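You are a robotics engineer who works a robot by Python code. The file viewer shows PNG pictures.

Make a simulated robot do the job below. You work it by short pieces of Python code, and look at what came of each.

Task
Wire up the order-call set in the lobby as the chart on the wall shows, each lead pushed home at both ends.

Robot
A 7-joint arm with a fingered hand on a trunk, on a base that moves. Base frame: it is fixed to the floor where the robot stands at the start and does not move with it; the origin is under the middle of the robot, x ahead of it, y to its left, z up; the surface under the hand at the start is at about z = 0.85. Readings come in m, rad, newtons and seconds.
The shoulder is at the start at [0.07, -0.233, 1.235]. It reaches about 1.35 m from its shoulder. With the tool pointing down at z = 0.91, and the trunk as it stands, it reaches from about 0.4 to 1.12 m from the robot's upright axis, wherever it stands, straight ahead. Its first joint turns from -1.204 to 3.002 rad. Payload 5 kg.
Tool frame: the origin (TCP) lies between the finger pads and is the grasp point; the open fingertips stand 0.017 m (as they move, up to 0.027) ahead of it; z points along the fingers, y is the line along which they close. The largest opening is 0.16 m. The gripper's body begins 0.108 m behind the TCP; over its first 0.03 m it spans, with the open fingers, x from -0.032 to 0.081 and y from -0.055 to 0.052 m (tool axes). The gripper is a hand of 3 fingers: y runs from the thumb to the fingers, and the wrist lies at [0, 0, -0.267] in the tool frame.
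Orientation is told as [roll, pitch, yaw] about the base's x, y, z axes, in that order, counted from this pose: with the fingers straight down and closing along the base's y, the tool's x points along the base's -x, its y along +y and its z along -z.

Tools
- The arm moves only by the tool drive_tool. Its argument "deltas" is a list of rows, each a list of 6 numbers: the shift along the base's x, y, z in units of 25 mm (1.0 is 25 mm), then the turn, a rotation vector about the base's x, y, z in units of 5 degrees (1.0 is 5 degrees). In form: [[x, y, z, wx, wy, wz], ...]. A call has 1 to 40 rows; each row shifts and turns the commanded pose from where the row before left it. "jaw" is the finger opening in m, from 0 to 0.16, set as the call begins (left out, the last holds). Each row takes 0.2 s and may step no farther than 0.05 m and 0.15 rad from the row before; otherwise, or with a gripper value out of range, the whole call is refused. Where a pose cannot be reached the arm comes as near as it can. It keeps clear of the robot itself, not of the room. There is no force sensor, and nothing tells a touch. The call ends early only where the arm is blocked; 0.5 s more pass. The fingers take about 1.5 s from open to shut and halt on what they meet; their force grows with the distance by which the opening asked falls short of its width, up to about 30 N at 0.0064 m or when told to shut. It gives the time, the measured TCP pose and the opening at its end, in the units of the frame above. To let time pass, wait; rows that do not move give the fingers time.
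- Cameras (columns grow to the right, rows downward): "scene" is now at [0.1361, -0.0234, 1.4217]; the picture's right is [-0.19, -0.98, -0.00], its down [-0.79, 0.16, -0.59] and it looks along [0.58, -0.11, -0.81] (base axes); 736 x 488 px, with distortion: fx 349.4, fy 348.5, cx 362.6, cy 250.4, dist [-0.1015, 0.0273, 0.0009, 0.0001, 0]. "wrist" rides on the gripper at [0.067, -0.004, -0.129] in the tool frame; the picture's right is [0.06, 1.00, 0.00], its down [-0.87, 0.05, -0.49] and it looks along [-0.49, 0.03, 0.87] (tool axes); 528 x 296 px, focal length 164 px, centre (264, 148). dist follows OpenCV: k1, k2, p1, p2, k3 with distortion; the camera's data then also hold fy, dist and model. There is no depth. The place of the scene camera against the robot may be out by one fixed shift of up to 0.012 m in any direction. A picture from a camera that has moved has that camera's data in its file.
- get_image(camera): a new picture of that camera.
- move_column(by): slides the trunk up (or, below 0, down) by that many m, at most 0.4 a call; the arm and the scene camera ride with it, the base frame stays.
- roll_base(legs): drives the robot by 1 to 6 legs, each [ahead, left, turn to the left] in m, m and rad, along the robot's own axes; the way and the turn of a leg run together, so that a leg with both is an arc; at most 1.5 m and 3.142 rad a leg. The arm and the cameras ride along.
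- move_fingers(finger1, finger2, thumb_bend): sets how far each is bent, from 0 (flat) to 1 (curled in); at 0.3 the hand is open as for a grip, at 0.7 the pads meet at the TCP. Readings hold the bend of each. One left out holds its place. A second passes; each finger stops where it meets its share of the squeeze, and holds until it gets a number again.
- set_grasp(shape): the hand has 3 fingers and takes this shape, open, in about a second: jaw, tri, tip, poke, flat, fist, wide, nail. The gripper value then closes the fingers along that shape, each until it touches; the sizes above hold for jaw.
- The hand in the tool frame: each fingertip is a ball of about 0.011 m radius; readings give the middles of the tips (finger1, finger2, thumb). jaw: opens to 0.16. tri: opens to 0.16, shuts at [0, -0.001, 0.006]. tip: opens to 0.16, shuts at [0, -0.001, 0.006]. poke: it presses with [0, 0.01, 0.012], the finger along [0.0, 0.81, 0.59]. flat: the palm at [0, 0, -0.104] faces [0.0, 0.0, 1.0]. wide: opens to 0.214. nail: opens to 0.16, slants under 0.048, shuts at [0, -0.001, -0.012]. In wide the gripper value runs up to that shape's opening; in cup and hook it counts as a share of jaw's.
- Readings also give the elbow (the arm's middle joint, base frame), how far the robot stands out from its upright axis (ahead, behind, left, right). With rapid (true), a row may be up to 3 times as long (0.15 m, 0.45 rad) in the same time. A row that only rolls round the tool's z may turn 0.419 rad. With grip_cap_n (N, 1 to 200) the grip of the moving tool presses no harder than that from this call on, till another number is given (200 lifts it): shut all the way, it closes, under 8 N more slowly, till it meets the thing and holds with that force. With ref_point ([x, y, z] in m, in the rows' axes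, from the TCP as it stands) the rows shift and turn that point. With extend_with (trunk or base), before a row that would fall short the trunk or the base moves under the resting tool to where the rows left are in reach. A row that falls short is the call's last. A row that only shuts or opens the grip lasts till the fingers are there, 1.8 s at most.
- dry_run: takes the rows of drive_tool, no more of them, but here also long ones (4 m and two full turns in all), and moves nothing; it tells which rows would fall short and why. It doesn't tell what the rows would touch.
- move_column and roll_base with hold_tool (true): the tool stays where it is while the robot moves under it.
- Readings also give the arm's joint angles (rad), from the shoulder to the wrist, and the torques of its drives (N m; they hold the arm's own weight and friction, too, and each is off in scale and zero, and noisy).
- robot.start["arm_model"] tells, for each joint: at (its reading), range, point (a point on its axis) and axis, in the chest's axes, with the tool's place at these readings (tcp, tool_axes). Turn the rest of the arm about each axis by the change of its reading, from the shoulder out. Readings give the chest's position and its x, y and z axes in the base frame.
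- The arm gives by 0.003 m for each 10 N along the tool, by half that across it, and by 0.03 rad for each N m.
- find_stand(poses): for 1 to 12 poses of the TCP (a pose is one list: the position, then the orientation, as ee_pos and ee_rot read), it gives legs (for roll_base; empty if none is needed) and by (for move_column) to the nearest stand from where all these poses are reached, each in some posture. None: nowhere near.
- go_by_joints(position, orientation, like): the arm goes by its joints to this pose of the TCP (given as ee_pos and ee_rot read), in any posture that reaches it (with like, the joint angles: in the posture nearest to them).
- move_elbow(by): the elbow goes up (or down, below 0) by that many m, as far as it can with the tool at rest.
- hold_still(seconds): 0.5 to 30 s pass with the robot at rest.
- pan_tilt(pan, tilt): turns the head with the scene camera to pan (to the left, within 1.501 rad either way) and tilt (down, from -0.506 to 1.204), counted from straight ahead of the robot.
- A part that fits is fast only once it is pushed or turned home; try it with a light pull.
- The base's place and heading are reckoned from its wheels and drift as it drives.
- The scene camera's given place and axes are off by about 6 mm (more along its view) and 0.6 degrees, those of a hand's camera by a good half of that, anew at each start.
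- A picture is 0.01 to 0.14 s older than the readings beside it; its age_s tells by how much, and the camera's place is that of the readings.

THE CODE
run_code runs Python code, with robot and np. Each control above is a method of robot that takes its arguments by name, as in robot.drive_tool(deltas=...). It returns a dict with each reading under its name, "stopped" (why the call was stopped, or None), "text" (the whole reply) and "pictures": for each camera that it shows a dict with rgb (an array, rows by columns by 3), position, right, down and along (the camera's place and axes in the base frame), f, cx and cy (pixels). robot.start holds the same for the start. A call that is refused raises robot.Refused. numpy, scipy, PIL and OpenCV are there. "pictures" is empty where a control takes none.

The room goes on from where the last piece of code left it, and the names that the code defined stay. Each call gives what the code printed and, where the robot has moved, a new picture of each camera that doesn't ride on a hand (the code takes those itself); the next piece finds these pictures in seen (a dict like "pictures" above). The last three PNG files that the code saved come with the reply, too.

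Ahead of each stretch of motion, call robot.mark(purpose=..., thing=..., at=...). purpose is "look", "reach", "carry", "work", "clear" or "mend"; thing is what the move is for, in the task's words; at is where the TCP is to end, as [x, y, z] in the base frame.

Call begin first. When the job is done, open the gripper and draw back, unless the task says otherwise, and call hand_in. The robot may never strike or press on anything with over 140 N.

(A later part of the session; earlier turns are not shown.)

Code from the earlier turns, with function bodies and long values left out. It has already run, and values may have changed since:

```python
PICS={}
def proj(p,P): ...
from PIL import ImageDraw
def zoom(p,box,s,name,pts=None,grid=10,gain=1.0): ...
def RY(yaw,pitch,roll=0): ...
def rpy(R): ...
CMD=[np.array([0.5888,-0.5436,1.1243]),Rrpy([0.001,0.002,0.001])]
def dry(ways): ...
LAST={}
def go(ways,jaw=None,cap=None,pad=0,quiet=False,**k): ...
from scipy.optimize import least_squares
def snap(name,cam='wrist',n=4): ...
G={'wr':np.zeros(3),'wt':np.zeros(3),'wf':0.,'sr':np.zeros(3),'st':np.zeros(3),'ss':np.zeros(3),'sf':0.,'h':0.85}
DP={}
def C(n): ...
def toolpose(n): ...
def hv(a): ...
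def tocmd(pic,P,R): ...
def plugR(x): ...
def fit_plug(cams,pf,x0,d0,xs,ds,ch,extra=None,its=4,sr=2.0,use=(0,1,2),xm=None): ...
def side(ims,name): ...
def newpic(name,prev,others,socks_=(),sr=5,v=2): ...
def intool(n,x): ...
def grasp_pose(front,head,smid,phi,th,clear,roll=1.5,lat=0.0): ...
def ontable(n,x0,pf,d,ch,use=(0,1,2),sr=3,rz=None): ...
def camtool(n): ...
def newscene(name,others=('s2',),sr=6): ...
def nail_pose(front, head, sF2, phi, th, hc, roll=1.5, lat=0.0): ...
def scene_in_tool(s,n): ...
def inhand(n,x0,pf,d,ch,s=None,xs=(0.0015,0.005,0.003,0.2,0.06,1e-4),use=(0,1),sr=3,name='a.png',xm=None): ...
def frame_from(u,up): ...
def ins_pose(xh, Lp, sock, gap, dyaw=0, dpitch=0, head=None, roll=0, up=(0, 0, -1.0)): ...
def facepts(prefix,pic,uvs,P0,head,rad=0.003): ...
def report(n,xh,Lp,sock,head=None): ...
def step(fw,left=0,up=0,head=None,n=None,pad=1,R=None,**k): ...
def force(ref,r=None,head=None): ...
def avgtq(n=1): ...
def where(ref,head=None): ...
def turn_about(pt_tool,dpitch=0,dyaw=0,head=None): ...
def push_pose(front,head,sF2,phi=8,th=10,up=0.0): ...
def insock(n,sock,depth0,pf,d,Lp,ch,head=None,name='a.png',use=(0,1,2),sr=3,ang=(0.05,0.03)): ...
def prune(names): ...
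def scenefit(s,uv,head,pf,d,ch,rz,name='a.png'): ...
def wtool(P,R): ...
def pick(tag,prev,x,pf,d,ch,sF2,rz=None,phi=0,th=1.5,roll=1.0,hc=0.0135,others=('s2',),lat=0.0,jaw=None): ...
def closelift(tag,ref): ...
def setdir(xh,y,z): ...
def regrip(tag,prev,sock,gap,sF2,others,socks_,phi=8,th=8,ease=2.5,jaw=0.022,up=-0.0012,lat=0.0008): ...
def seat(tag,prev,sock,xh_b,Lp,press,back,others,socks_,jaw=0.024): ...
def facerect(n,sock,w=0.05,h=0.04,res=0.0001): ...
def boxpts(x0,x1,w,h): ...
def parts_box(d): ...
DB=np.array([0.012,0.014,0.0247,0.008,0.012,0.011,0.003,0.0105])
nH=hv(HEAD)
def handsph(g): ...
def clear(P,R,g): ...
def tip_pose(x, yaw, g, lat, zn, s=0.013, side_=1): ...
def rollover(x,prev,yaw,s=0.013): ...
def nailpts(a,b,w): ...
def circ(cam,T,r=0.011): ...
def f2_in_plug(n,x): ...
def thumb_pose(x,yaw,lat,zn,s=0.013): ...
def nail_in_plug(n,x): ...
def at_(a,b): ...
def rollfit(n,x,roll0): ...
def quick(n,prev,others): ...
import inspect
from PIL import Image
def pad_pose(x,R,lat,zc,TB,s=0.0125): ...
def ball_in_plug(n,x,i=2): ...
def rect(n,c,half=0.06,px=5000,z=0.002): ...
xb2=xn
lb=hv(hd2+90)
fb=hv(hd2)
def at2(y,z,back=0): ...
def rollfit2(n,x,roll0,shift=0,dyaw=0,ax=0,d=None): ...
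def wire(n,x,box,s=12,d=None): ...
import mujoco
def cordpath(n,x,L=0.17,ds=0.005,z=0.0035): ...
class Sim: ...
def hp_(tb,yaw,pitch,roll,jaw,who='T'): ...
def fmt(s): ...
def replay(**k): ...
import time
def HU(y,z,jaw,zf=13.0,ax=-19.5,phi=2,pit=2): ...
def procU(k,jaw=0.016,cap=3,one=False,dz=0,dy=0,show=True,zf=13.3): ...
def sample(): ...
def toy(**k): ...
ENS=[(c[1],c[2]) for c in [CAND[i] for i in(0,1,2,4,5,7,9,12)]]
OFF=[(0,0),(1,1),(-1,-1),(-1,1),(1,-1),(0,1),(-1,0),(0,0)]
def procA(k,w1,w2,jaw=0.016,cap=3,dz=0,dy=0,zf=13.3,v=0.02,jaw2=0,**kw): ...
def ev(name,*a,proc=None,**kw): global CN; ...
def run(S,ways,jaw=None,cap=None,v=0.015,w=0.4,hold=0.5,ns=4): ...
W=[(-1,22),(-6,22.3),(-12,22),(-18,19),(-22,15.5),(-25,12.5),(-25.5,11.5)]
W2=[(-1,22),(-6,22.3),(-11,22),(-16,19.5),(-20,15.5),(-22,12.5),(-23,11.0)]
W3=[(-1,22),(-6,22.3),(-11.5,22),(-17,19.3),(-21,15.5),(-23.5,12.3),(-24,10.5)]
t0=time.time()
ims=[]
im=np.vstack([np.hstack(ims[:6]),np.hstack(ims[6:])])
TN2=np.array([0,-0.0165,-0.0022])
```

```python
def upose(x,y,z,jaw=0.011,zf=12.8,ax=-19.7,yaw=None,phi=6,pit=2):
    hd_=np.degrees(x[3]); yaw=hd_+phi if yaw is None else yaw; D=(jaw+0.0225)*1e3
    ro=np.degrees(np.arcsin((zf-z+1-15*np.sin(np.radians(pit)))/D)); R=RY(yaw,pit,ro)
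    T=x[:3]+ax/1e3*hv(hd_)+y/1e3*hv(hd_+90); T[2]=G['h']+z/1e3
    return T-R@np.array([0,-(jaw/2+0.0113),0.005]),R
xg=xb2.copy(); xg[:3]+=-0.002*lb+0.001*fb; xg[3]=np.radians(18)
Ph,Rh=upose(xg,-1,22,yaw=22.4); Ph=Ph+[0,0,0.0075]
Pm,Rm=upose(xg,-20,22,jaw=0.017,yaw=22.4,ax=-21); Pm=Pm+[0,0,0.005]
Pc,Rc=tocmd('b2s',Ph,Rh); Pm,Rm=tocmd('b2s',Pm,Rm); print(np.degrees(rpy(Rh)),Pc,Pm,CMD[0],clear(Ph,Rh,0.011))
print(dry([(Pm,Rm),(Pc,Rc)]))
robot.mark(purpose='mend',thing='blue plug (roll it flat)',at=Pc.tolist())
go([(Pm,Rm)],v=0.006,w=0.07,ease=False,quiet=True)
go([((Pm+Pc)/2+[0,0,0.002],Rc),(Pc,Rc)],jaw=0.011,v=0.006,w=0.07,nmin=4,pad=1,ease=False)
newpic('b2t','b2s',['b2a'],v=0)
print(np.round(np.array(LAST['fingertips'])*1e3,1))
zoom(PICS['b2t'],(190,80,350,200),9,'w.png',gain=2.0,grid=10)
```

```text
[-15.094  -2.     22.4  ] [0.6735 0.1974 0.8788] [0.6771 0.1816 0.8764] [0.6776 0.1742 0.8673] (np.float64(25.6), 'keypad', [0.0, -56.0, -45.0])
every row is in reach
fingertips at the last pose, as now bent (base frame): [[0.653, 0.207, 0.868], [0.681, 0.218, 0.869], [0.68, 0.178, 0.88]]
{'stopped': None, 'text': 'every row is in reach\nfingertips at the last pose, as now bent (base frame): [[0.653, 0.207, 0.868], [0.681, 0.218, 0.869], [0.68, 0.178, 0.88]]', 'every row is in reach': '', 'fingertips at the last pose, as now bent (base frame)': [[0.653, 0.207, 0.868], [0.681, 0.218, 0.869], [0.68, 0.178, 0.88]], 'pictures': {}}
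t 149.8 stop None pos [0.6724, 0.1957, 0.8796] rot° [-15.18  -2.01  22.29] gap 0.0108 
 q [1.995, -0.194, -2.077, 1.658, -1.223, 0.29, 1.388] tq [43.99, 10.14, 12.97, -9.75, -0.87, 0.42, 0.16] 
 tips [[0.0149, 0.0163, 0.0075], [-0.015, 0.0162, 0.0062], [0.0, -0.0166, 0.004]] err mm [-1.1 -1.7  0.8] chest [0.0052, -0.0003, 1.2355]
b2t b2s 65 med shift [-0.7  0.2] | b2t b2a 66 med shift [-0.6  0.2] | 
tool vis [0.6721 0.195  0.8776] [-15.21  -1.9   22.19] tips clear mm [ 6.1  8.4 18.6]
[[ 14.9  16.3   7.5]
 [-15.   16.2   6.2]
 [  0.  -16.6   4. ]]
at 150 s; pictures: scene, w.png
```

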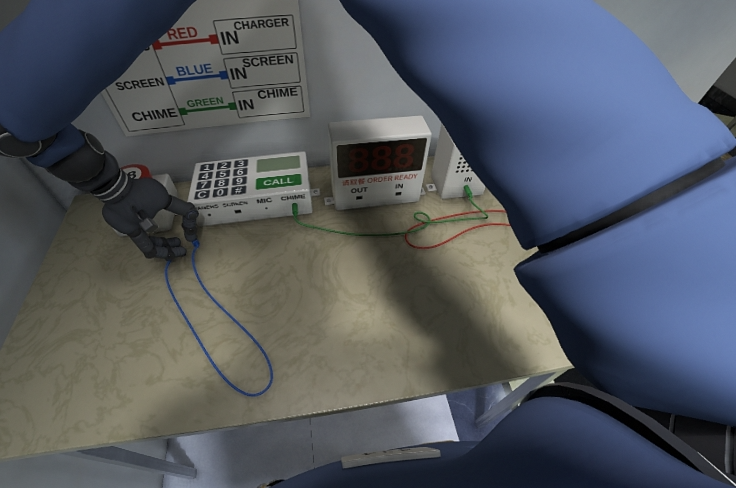

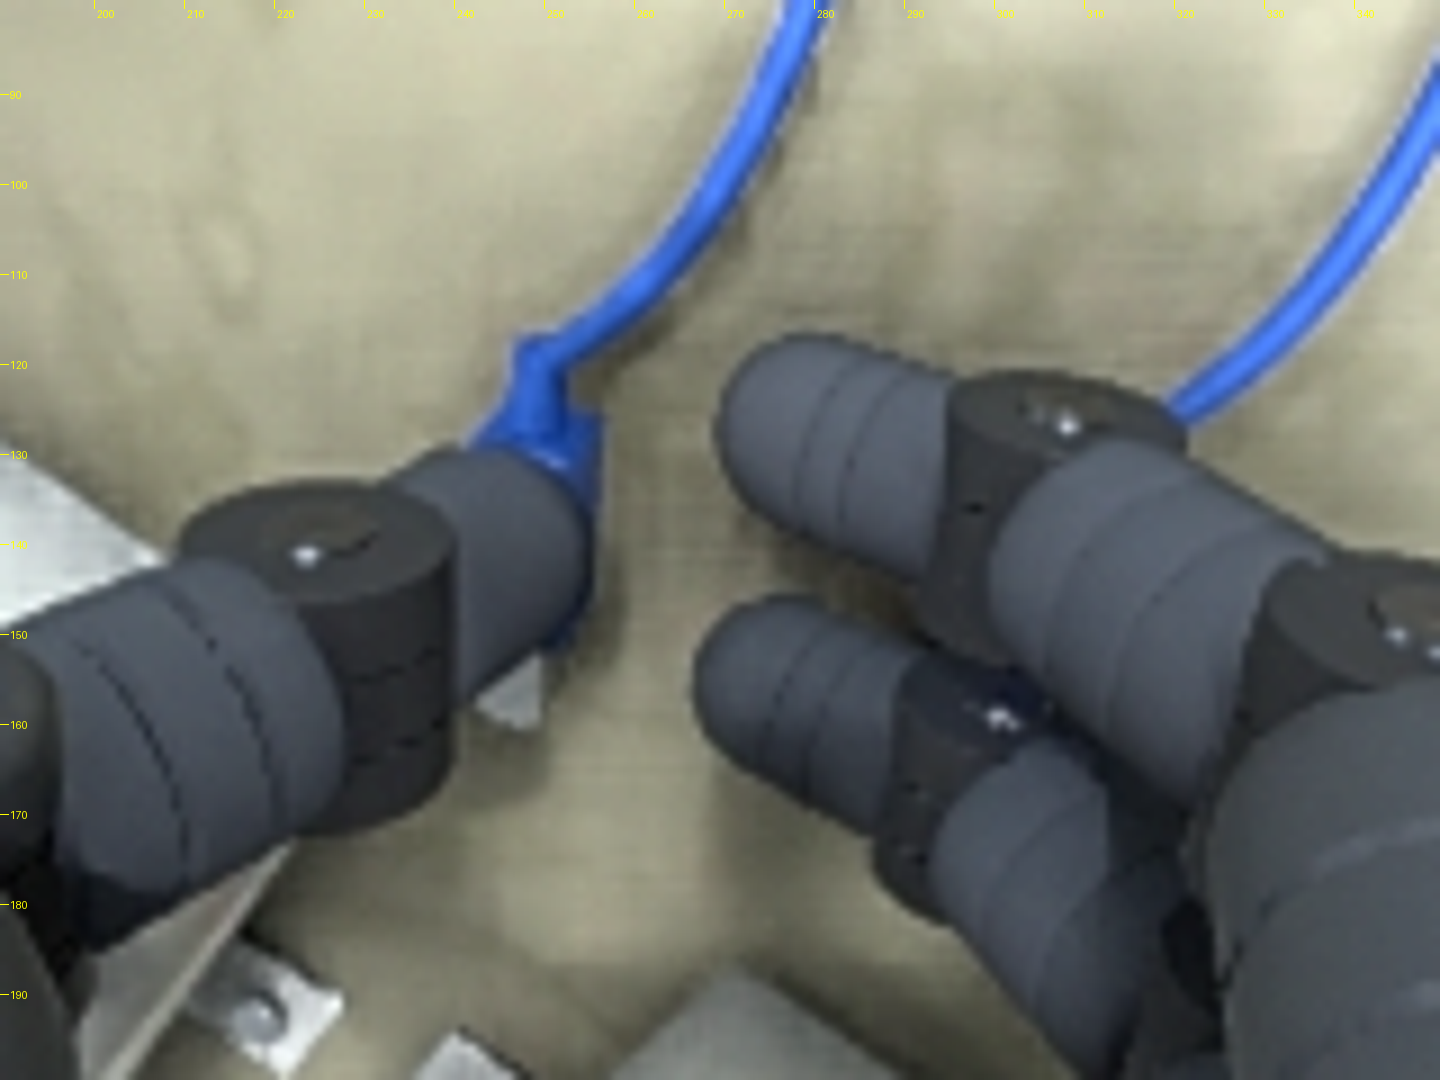

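```python
ims=[]
for r0 in(0,15):
    xx,ed=rollfit2('b2t',xb2,r0,-2,1,1); print('roll',np.degrees(xx[5]).round(1),'head',np.degrees(xx[3]).round(1),'front',((xx[:3]-xb2[:3])@plugR(xb2)*1e3).round(1),len(ed))
    im=wire('b2t',xx,(225,105,285,170),14); dr=ImageDraw.Draw(im)
    for e in ed: X=(e[4][0]-225+.5)*14;Y=(e[4][1]-105+.5)*14; dr.ellipse([X-2,Y-2,X+2,Y+2],fill=(0,255,0))
    ims.append(im)
side(ims,'w.png')
s=snap('tmps','scene',n=8); c=proj(s,xb2[:3])[0]
zoom(s,(int(c[0]-60),int(c[1]-40),int(c[0]+40),int(c[1]+50)),11,'w3.png',gain=1.5,grid=10); del PICS['tmps']
```

```text
roll 1.6 head 21.0 front [ 2.8 -1.1  0.2] 6
roll 14.2 head 13.9 front [-3.1 -4.9  1.3] 13
at 150 s; pictures: w.png, w3.png
```

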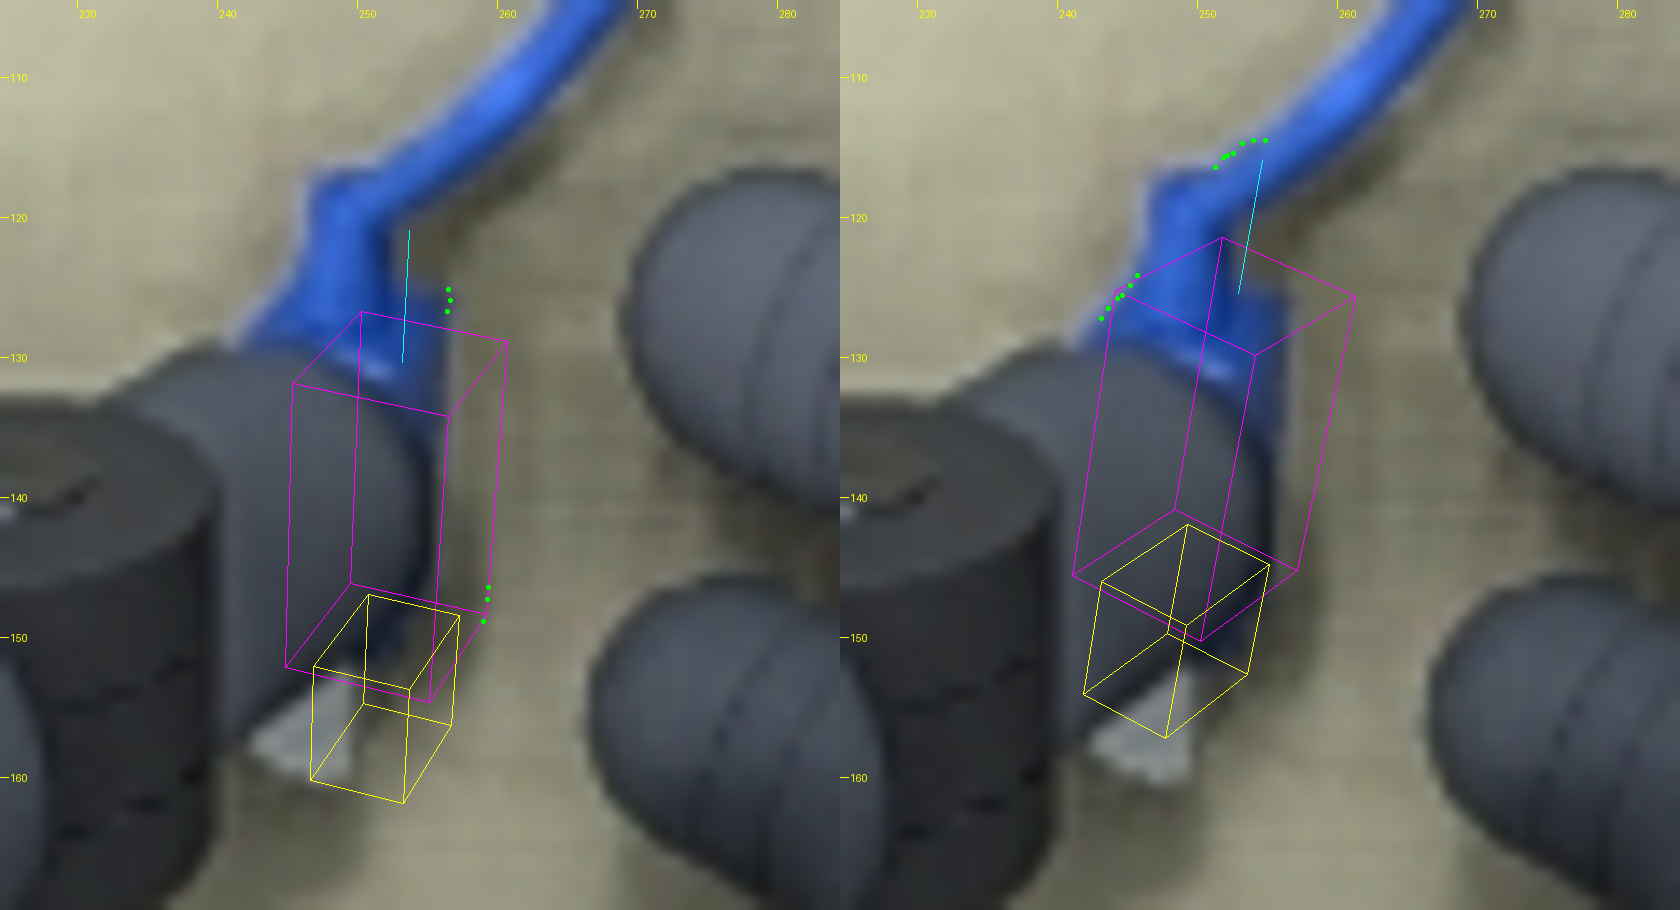

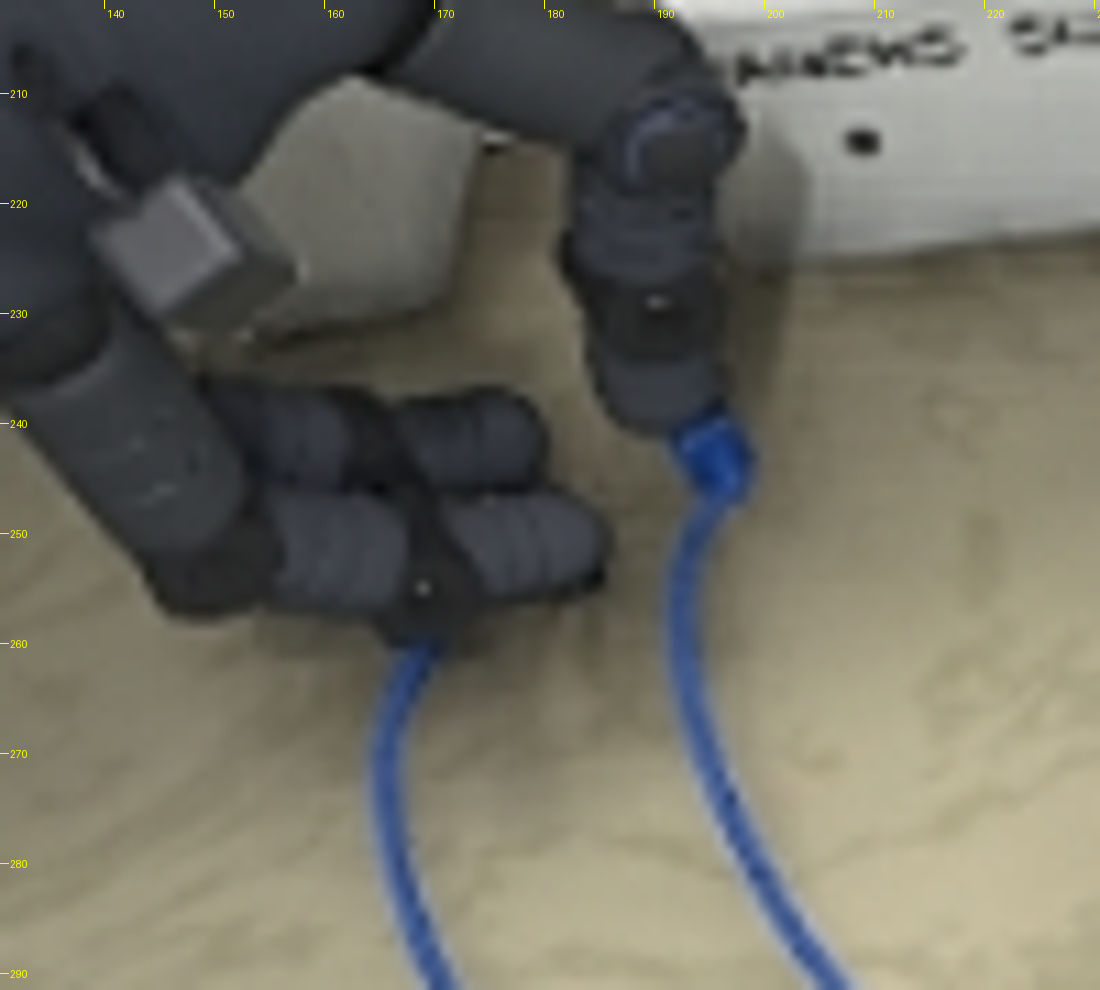

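```python
def ptfit(n,x0,pts,free=(0,1,3),rz=0.007):
    def f(v):
        x=x0.copy(); x[list(free)]=v; return np.concatenate([proj(C(n),x[:3]+plugR(x)@np.array(a))[0]-np.array(b) for a,b in pts])
    r=least_squares(f,x0[list(free)],x_scale=[0.001 if i<3 else 0.02 for i in free]); x=x0.copy(); x[list(free)]=r.x; print('res',r.fun.round(1)); return x
xu=ptfit('b2t',xb2,[((-0.0352,0,0),(249,119)),((-0.0247,0.006,-0.007),(256.3,125.5)),((-0.0247,0.006,0.007),(252.2,131.7)),((0.0115,0.004,0.006),(249.5,160.8))])
print(((xu[:3]-xb2[:3])@plugR(xb2)*1e3).round(1),np.degrees(xu[3]))
xu2,ed=ontable('b2t',xu,parts_box,DB,0,use=(0,2),rz=0.007,sr=1.5); print(((xu2[:3]-xb2[:3])@plugR(xb2)*1e3).round(1))
side([wire('b2t',xu,(225,105,285,170),14),wire('b2t',xu2,(225,105,285,170),14)],'w.png')
for i in range(3): ball_in_plug('b2t',xu,i)
```

```text
res [-0.  -0.4 -0.   1.  -0.1  0.1  0.2 -0.7]
[ 1.6 -5.9  0. ] 21.85630316101258
plug [0.6987 0.183  0.8554] 20.8 tips in plug frame mm [[-35.4, 34.2, 10.1], [-5.6, 35.1, 12.4], [-20.2, 3.7, 22.6]]
[ 0.6 -5.9  0.1]
ball 0 (axial, lateral, height): [-35.9  34.9  17.1]
ball 1 (axial, lateral, height): [-6.  35.3 19.4]
ball 2 (axial, lateral, height): [-21.2   4.1  29.6]
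at 150 s; pictures: w.png
```

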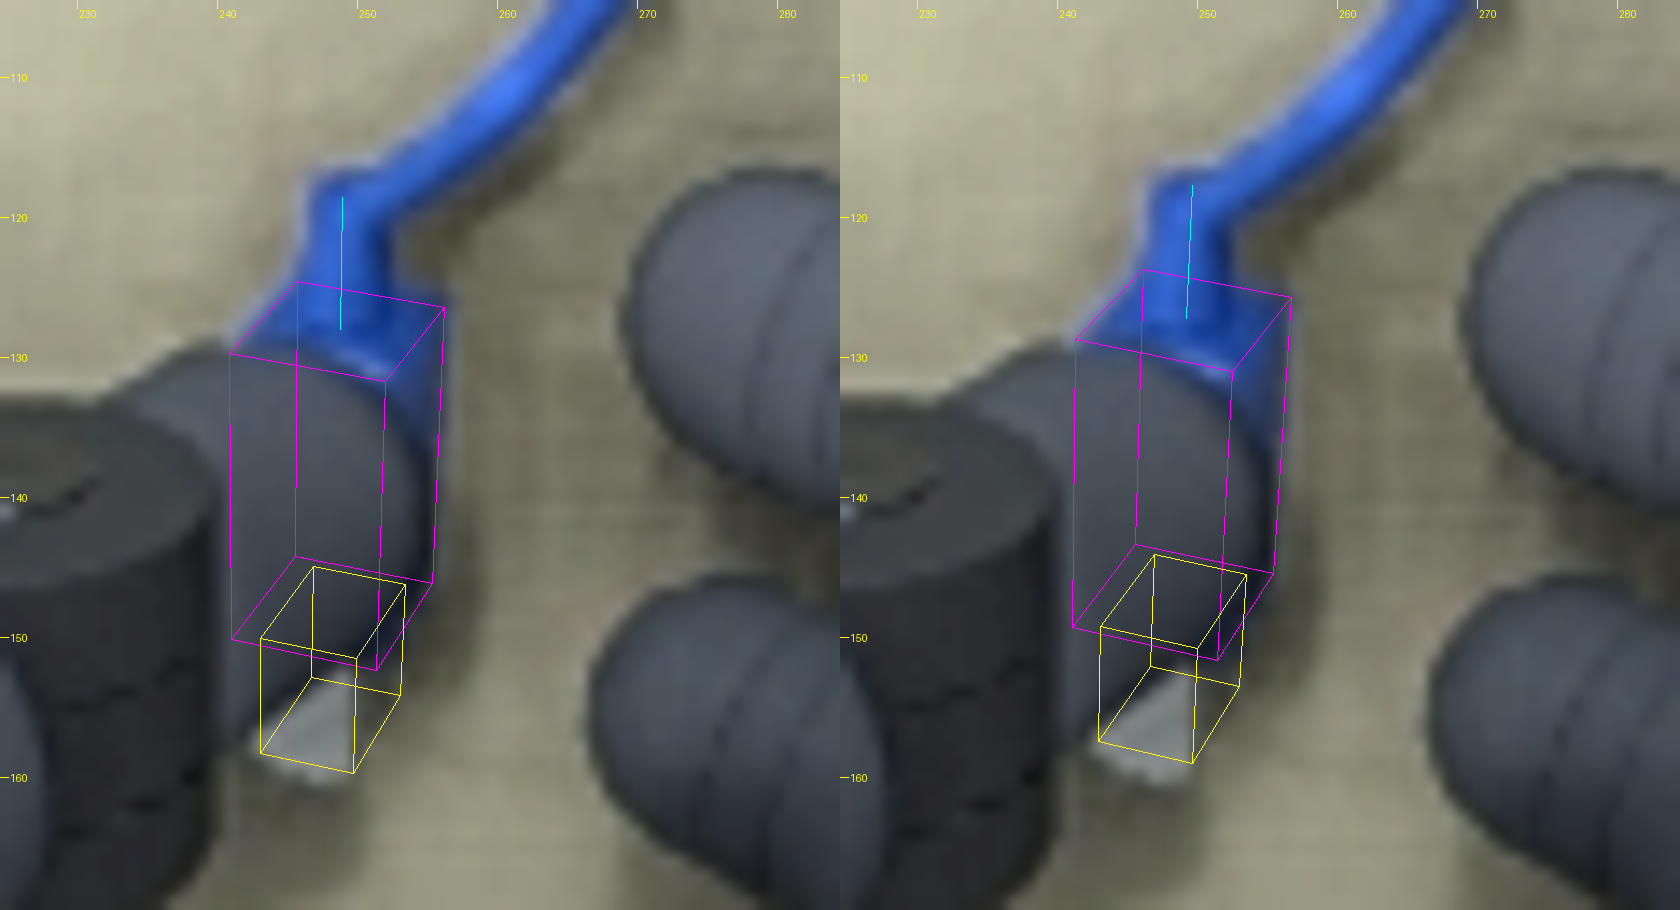

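```python
xu=(xu+xu2)/2; xu[2]=G['h']+0.007
def ustroke(x,ref,yaw,ax=-20.3,pit=2,back=0.0,W=[(-1,22),(-6,22.3),(-11.3,22),(-16.5,19.4),(-20.3,15.5),(-22.5,12.4),(-23,10.8)]):
    out=[]
    for i,(y,z) in enumerate(W):
        out.append(upose(x,y,z,zf=13.3 if i<len(W)-1 else 12.6,ax=ax-back*max(0,i-3)/3,yaw=yaw,pit=pit))
    P,R=out[0]; out=[(P+[0,0,0.0045],R)]+out
    return out,[tocmd(ref,P,R) for P,R in out]
V,ways=ustroke(xu,'b2t',21.3,back=1.2)
P,R=V[-1]; J=R@np.array([0,-0.049,-0.059])+P; print('thumb joint clear mm',(0.6986-J@nH-0.016*abs(R[:,0]@nH)-0.014*abs(R[:,1]@nH))*1e3,[round(float(np.degrees(rpy(r_)[0])),1) for _,r_ in V])
tq0=np.array(LAST['joint torques'])
robot.mark(purpose='work',thing='blue plug (roll it flat)',at=ways[-1][0].tolist())
go(ways,cap=3,v=0.003,w=0.045,ease=False,pad=1)
newpic('b2u','b2t',['b2a','b2s'],v=0); force(tq0)
for i in range(3): ball_in_plug('b2u',xu,i)
zoom(PICS['b2u'],(205,90,325,185),11,'w.png',gain=2.0,grid=10)
```

```text
thumb joint clear mm 1.277296516575168 [-14.2, -14.2, -14.7, -14.2, -9.7, -2.9, 2.4, 3.9]
t 153.3 stop None pos [0.6824, 0.1703, 0.8699] rot° [ 4.07 -2.46 21.08] gap 0.0109 
 q [1.915, 0.079, -2.021, 1.772, -1.016, 0.229, 1.326] tq [44.25, 1.99, 14.69, -6.47, 0.75, 1.25, 0.15] 
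 tips [[0.0149, 0.0163, 0.0075], [-0.015, 0.0162, 0.0062], [0.0002, -0.0184, 0.0042]] err mm [ 0.1 -0.3  2.9] chest [0.0057, -0.0022, 1.234]
b2u b2t 62 med shift [-0.9 -0.1] | b2u b2a 81 med shift [-1.3  0. ] | b2u b2s 94 med shift [-1.1  0. ] | 
tool vis [0.6819 0.1687 0.8688] [ 4.03 -2.32 21.09] tips clear mm [2.4 4.9 3.9]
hand pushes: forward -4.9 left 4.0 up -1.3 N
ball 0 (axial, lateral, height): [-36.    9.7  13.4]
ball 1 (axial, lateral, height): [-6.1  9.3 15.9]
ball 2 (axial, lateral, height): [-21.5 -25.2  14.9]
at 153 s; pictures: scene, w.png
```

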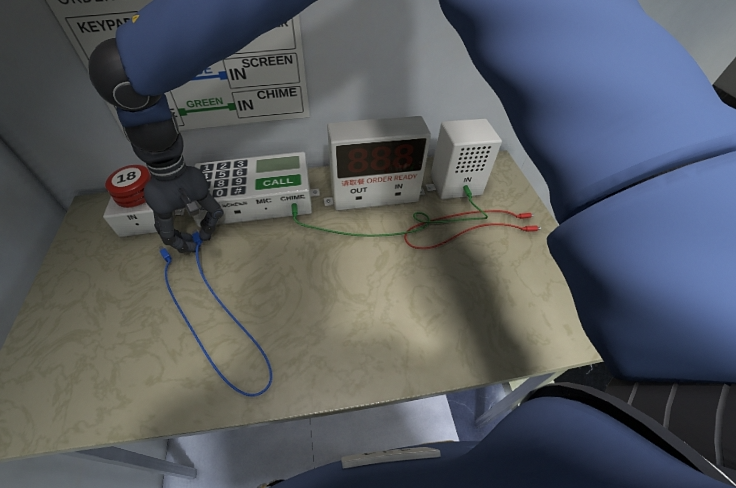

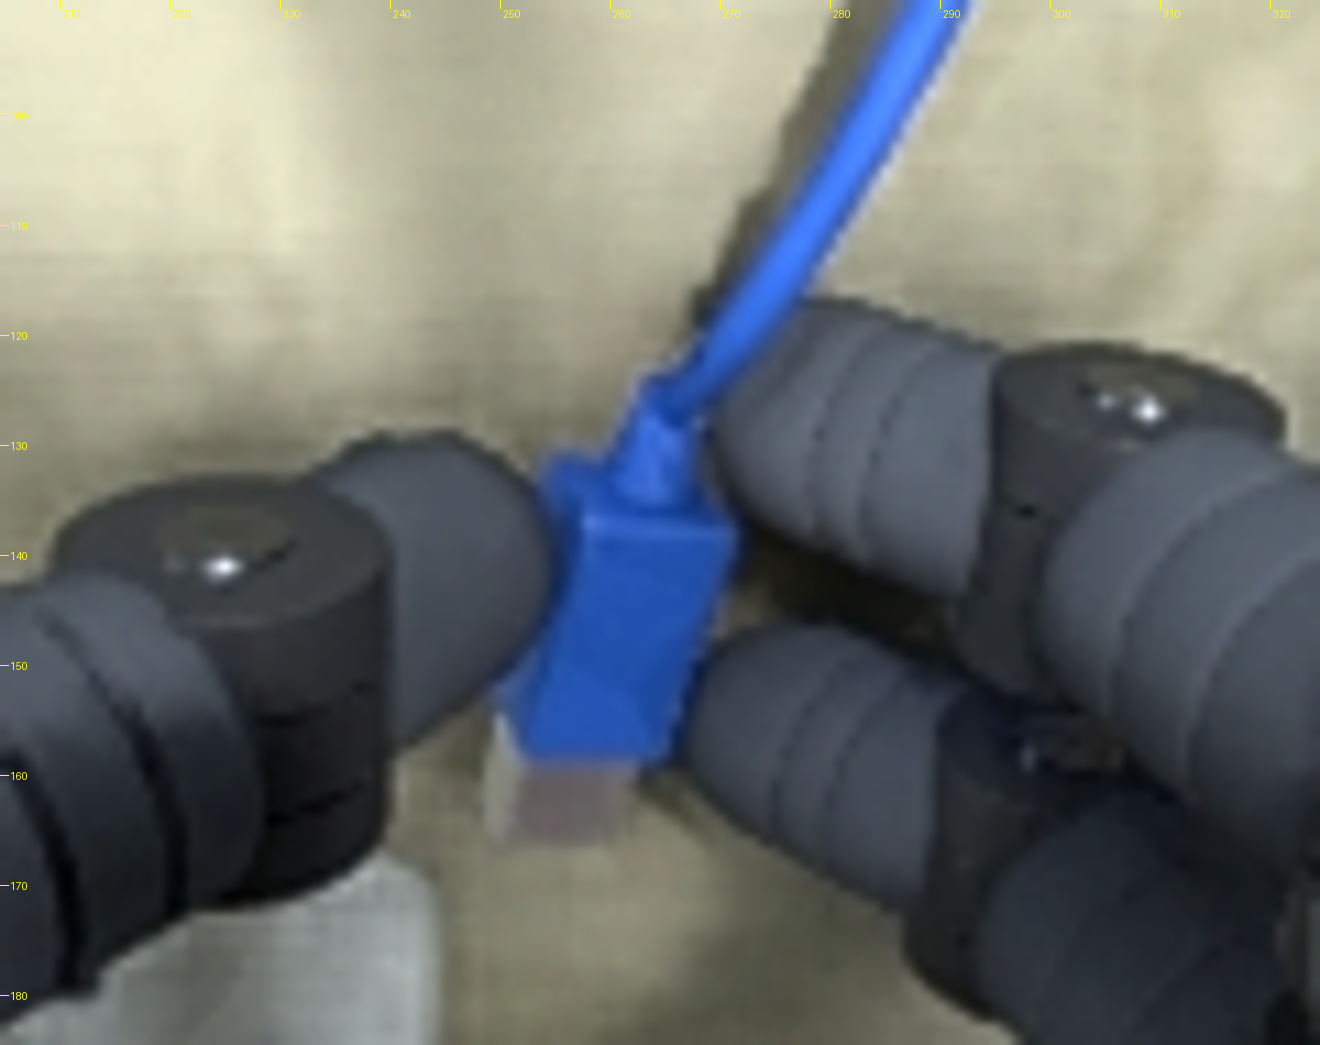

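```python
def ptfit6(n,x0,pts,extra=None,sig=0.5):
    def f(x): return np.r_[np.concatenate([proj(C(n),x[:3]+plugR(x)@np.array(a))[0]-np.array(b) for a,b in pts])/sig,extra(x) if extra else []]
    r=least_squares(f,x0,x_scale=[0.001]*3+[0.02]*3); print('res',(r.fun*sig).round(1)); return r.x
ontab=lambda z:[(z[2]-G['h']-0.006*abs(np.sin(z[5]))-0.007*abs(np.cos(z[5])))/0.0002,z[4]/0.005]
x0=xu.copy(); x0[5]=np.radians(68); x0[:3]+=-0.010*hv(111)
xt=ptfit6('b2u',x0,[((-0.0247,0.006,0.007),(257.7,136.8)),((-0.0247,0.006,-0.007),(271.5,137.5)),((0,0.006,0.007),(251.5,158.8)),((0,0.006,-0.007),(265.5,158.8)),((-0.0247,-0.006,0.007),(253.8,131)),((0.0115,0.004,0.006),(250.2,166.5))],ontab)
print(np.degrees(xt[3:]).round(1))
xt2,_,ED,sd=fit_plug([C('b2u')],parts_box,xt,DB,[0.002]*3+[0.05,0.01,0.1],[1e-5]*8,0,extra=ontab,use=(0,2),sr=1.5,its=5); print(np.degrees(xt2[3:]).round(1),np.degrees(sd[3:6]).round(1),xt2[:3])
for i in range(3): ball_in_plug('b2u',xt,i)
side([wire('b2u',xt,(232,110,292,175),14),wire('b2u',xt2,(232,110,292,175),14)],'w.png')
```

```text
res [-0.1  0.4 -0.4  0.4  0.7 -0.3 -0.6 -0.4  0.2  0.1  0.1 -0.4  0.1  0.1]
[11.4  0.1 74.3]
[ 8.8  0.  76.3] [1.7 0.3 4.7] [0.7023 0.1719 0.8559]
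ball 0 (axial, lateral, height): [-37.9  14.1  13.4]
ball 1 (axial, lateral, height): [-8.5 18.9 15.9]
ball 2 (axial, lateral, height): [-17.6 -17.8  14.9]
at 153 s; pictures: w.png
```

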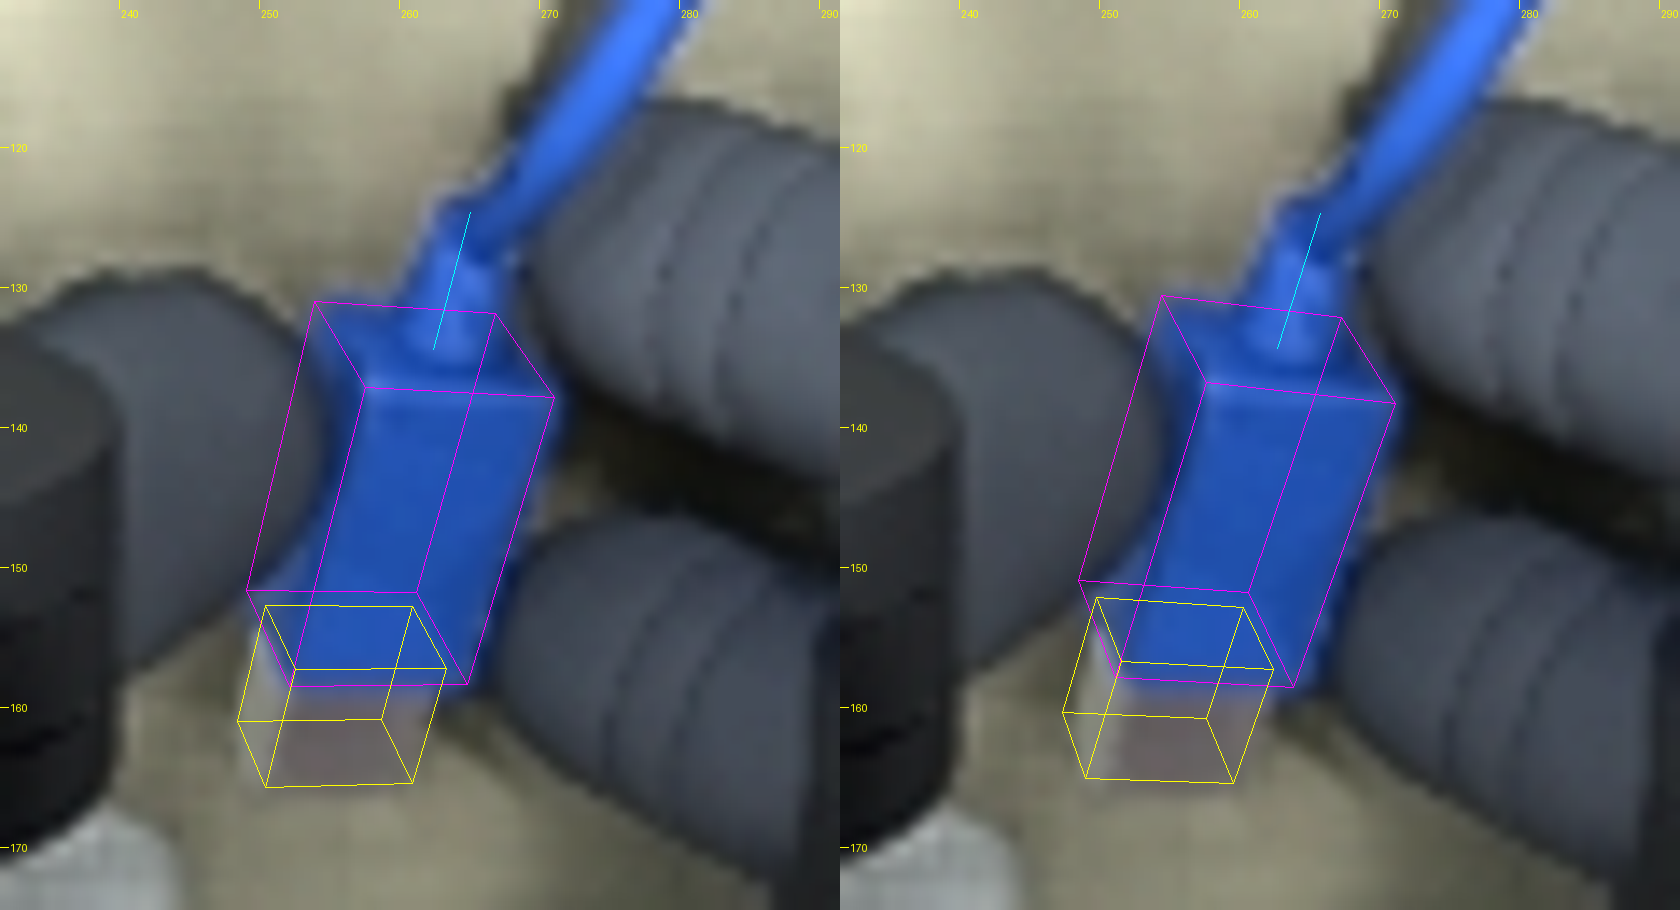

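```python
pv,Rv=toolpose('b2u'); Mt=np.array([-0.0075,-0.001,0.0056]); M=pv+Rv@Mt
R=RY(21.1,0.0,2.0); M1=M-0.007*nH; P1=M1-R@Mt; P1[2]=G['h']+0.0118-(R@np.array([-0.015,0.017,0.0062]))[2]
print('ball heights',((P1+np.array([[0.015,0.016,0.0063],[-0.015,0.016,0.0062],[0,-0.018,0.005]])@R.T)[:,2]-G['h'])*1e3)
Pc,Rc=tocmd('b2u',P1,R); print(Pc-CMD[0])
robot.mark(purpose='reach',thing='blue plug',at=Pc.tolist())
go([(CMD[0]-0.004*nH,CMD[1]),(Pc,Rc)],v=0.003,w=0.03,ease=False,quiet=True)
snap('b2v0',n=1); print(LAST['ee_pos'],LAST['fingertips'])
go([(Pc,Rc)],jaw=0.0,cap=6,nmin=4)
newpic('b2v','b2u',['b2a','b2s'],v=0); force(tq0)
side([zoom(PICS[k],(225,100,305,180),11,None,gain=2.0,grid=10) for k in['b2v0','b2v']],'w.png'); del PICS['b2v0']
```

```text
ball heights [11.6652 11.7651 11.7778]
[-0.0067  0.001  -0.0015]
[0.6757, 0.1711, 0.8705] [[0.0149, 0.0163, 0.0075], [-0.0152, 0.0164, 0.0074], [0.0002, -0.0174, 0.0049]]
t 155.6 stop None pos [0.6754, 0.171, 0.87] rot° [ 2.01 -0.17 21.37] gap 0.01 
 q [1.918, 0.045, -2.023, 1.747, -1.051, 0.271, 1.326] tq [41.77, 1.68, 12.66, -4.36, 0.84, 1.44, 0.31] 
 tips [[0.0153, 0.0117, 0.0065], [-0.0153, 0.0152, 0.006], [-0.0002, -0.0177, 0.0047]] err mm [-0.1 -0.7  4.5] chest [0.0056, -0.0023, 1.234]
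b2v b2u 98 med shift [-2.8  0.6] | b2v b2a 86 med shift [-2.5  0.7] | b2v b2s 98 med shift [-2.7  0.6] | 
tool vis [0.675  0.1703 0.8675] [ 2.1  -0.   21.25] tips clear mm [1.8 2.4 2.5]
hand pushes: forward -5.9 left 3.8 up -6.0 N
at 156 s; pictures: scene, w.png
```

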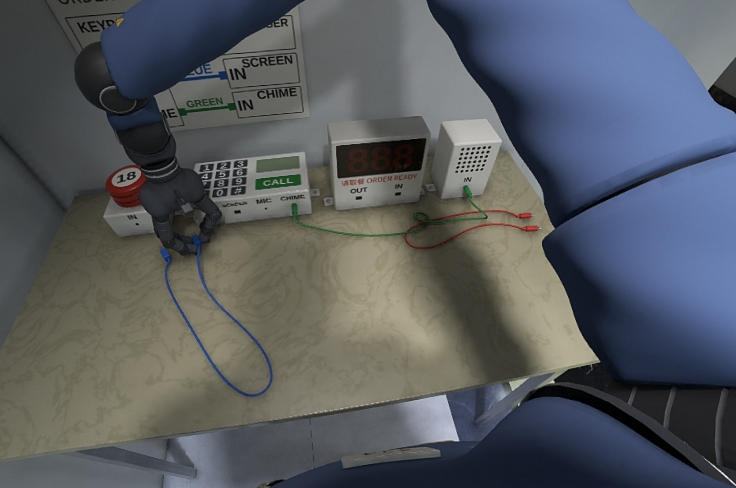

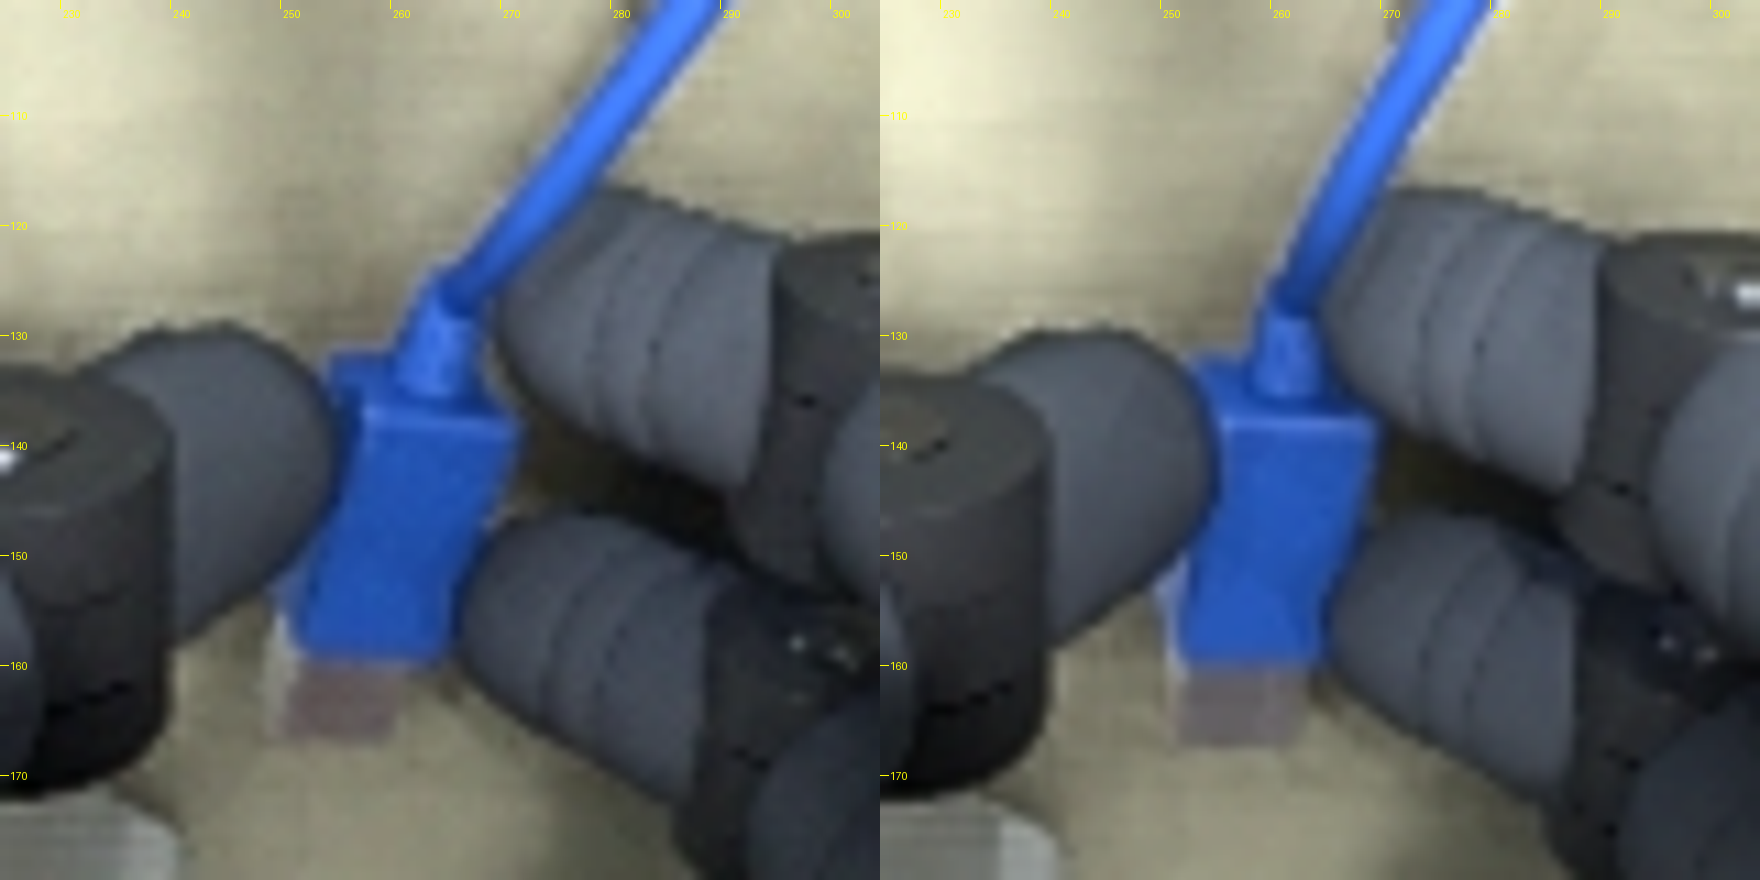

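```python
CORN=[(-0.0247,0.006,0.007),(-0.0247,0.006,-0.007),(0,0.006,0.007),(0,0.006,-0.007),(-0.0247,-0.006,0.007),(0.0115,0.004,0.006),(0.0115,0.004,-0.006)]
x0=xt.copy(); x0[:3]-=0.007*nH; x0[5]=np.radians(82); x0[3]=np.radians(17)
xt=ptfit6('b2v',x0,list(zip(CORN,[(254.6,138),(269.2,138.2),(251.2,159.8),(264.8,159.8),(252.3,132),(251,167.3),(262.5,167.3)])),ontab)
print(np.degrees(xt[3:]).round(1))
for i in range(3): ball_in_plug('b2v',xt,i)
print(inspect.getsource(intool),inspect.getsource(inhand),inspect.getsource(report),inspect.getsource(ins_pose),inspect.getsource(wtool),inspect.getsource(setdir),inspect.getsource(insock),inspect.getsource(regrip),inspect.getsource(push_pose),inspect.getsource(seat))
robot.mark(purpose='carry',thing='blue plug',at=(CMD[0]+[0,0,0.012]).tolist())
go([(CMD[0]+[0,0,0.012]-0.001*nH,CMD[1])],v=0.004,ease=False)
newpic('b2w','b2v',['b2a','b2s'],v=0)
side([wire('b2v',xt,(225,100,305,180),11),zoom(PICS['b2w'],(225,100,305,180),11,None,gain=2.0,grid=10)],'w.png')
```

```text
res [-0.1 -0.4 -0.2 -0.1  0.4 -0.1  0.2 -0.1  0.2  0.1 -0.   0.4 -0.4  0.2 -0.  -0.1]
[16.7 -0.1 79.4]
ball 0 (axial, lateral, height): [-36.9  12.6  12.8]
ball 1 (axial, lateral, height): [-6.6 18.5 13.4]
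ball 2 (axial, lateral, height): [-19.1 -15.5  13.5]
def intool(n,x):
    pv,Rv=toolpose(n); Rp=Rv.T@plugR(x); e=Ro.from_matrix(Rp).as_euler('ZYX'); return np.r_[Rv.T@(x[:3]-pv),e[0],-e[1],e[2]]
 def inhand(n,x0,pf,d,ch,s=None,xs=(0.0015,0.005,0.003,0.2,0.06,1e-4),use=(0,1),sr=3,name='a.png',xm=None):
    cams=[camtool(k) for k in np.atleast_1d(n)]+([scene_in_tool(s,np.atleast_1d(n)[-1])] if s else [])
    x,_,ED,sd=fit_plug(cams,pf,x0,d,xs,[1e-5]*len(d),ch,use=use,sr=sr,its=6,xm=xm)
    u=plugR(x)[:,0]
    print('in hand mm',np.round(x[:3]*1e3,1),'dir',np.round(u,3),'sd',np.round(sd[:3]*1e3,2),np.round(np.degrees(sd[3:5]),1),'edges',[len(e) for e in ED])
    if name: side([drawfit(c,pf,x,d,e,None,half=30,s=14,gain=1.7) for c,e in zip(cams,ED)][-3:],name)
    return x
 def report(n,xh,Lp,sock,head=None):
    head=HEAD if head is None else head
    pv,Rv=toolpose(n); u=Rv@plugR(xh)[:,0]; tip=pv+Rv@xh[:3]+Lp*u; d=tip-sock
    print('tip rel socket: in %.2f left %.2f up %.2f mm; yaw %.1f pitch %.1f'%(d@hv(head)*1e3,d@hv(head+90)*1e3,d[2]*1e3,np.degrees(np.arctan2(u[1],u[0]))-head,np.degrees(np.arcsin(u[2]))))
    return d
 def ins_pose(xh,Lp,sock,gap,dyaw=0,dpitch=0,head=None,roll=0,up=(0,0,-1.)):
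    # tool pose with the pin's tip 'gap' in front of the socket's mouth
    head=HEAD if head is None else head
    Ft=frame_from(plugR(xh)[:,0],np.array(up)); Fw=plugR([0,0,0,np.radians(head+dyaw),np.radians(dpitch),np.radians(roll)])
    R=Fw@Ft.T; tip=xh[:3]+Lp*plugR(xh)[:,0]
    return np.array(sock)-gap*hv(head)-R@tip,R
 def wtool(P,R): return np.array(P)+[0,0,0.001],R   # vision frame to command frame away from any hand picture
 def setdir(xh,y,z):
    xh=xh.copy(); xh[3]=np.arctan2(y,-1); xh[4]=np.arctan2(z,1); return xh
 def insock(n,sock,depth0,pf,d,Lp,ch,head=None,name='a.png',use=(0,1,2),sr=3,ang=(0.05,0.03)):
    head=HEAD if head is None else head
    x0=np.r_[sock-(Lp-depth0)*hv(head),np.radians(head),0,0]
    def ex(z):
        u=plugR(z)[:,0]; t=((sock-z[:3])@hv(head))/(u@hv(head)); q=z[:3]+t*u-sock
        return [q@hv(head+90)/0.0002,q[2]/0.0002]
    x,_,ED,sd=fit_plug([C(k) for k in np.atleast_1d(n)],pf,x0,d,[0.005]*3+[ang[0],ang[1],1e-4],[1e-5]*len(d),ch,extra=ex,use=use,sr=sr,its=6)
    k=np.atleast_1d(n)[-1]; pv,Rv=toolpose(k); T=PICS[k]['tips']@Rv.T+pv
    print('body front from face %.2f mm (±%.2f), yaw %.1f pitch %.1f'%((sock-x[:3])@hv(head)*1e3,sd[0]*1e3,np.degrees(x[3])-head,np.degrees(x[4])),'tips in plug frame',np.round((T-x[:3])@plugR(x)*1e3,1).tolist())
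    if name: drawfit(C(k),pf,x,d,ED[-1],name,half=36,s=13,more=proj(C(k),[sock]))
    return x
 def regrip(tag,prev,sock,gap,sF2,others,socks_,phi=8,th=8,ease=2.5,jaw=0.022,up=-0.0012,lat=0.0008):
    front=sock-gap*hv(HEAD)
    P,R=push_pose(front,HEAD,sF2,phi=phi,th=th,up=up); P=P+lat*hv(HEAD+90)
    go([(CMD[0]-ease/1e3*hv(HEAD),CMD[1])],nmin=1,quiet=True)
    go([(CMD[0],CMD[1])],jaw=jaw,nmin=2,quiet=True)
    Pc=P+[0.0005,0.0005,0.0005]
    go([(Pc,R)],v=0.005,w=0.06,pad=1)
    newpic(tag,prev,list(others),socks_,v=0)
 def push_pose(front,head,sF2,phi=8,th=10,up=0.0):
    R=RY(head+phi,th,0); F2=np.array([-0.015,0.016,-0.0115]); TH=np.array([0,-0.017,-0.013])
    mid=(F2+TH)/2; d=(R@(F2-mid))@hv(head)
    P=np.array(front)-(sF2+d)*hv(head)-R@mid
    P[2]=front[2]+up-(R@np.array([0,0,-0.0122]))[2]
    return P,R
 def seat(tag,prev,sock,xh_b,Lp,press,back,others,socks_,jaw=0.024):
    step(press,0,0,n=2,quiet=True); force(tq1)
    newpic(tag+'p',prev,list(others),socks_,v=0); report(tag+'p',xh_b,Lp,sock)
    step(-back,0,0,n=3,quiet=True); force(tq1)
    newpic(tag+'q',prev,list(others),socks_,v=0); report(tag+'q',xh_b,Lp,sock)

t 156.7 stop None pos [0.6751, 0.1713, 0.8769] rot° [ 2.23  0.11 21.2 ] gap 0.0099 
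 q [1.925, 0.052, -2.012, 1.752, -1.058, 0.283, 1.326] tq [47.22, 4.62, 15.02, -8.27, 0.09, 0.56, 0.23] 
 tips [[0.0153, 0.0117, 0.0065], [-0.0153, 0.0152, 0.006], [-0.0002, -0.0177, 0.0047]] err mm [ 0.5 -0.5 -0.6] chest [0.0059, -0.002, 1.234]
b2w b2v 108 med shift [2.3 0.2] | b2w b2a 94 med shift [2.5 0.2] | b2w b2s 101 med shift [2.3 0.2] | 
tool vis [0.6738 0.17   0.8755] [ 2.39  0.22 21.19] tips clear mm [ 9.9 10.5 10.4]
at 157 s; pictures: scene, w.png
```

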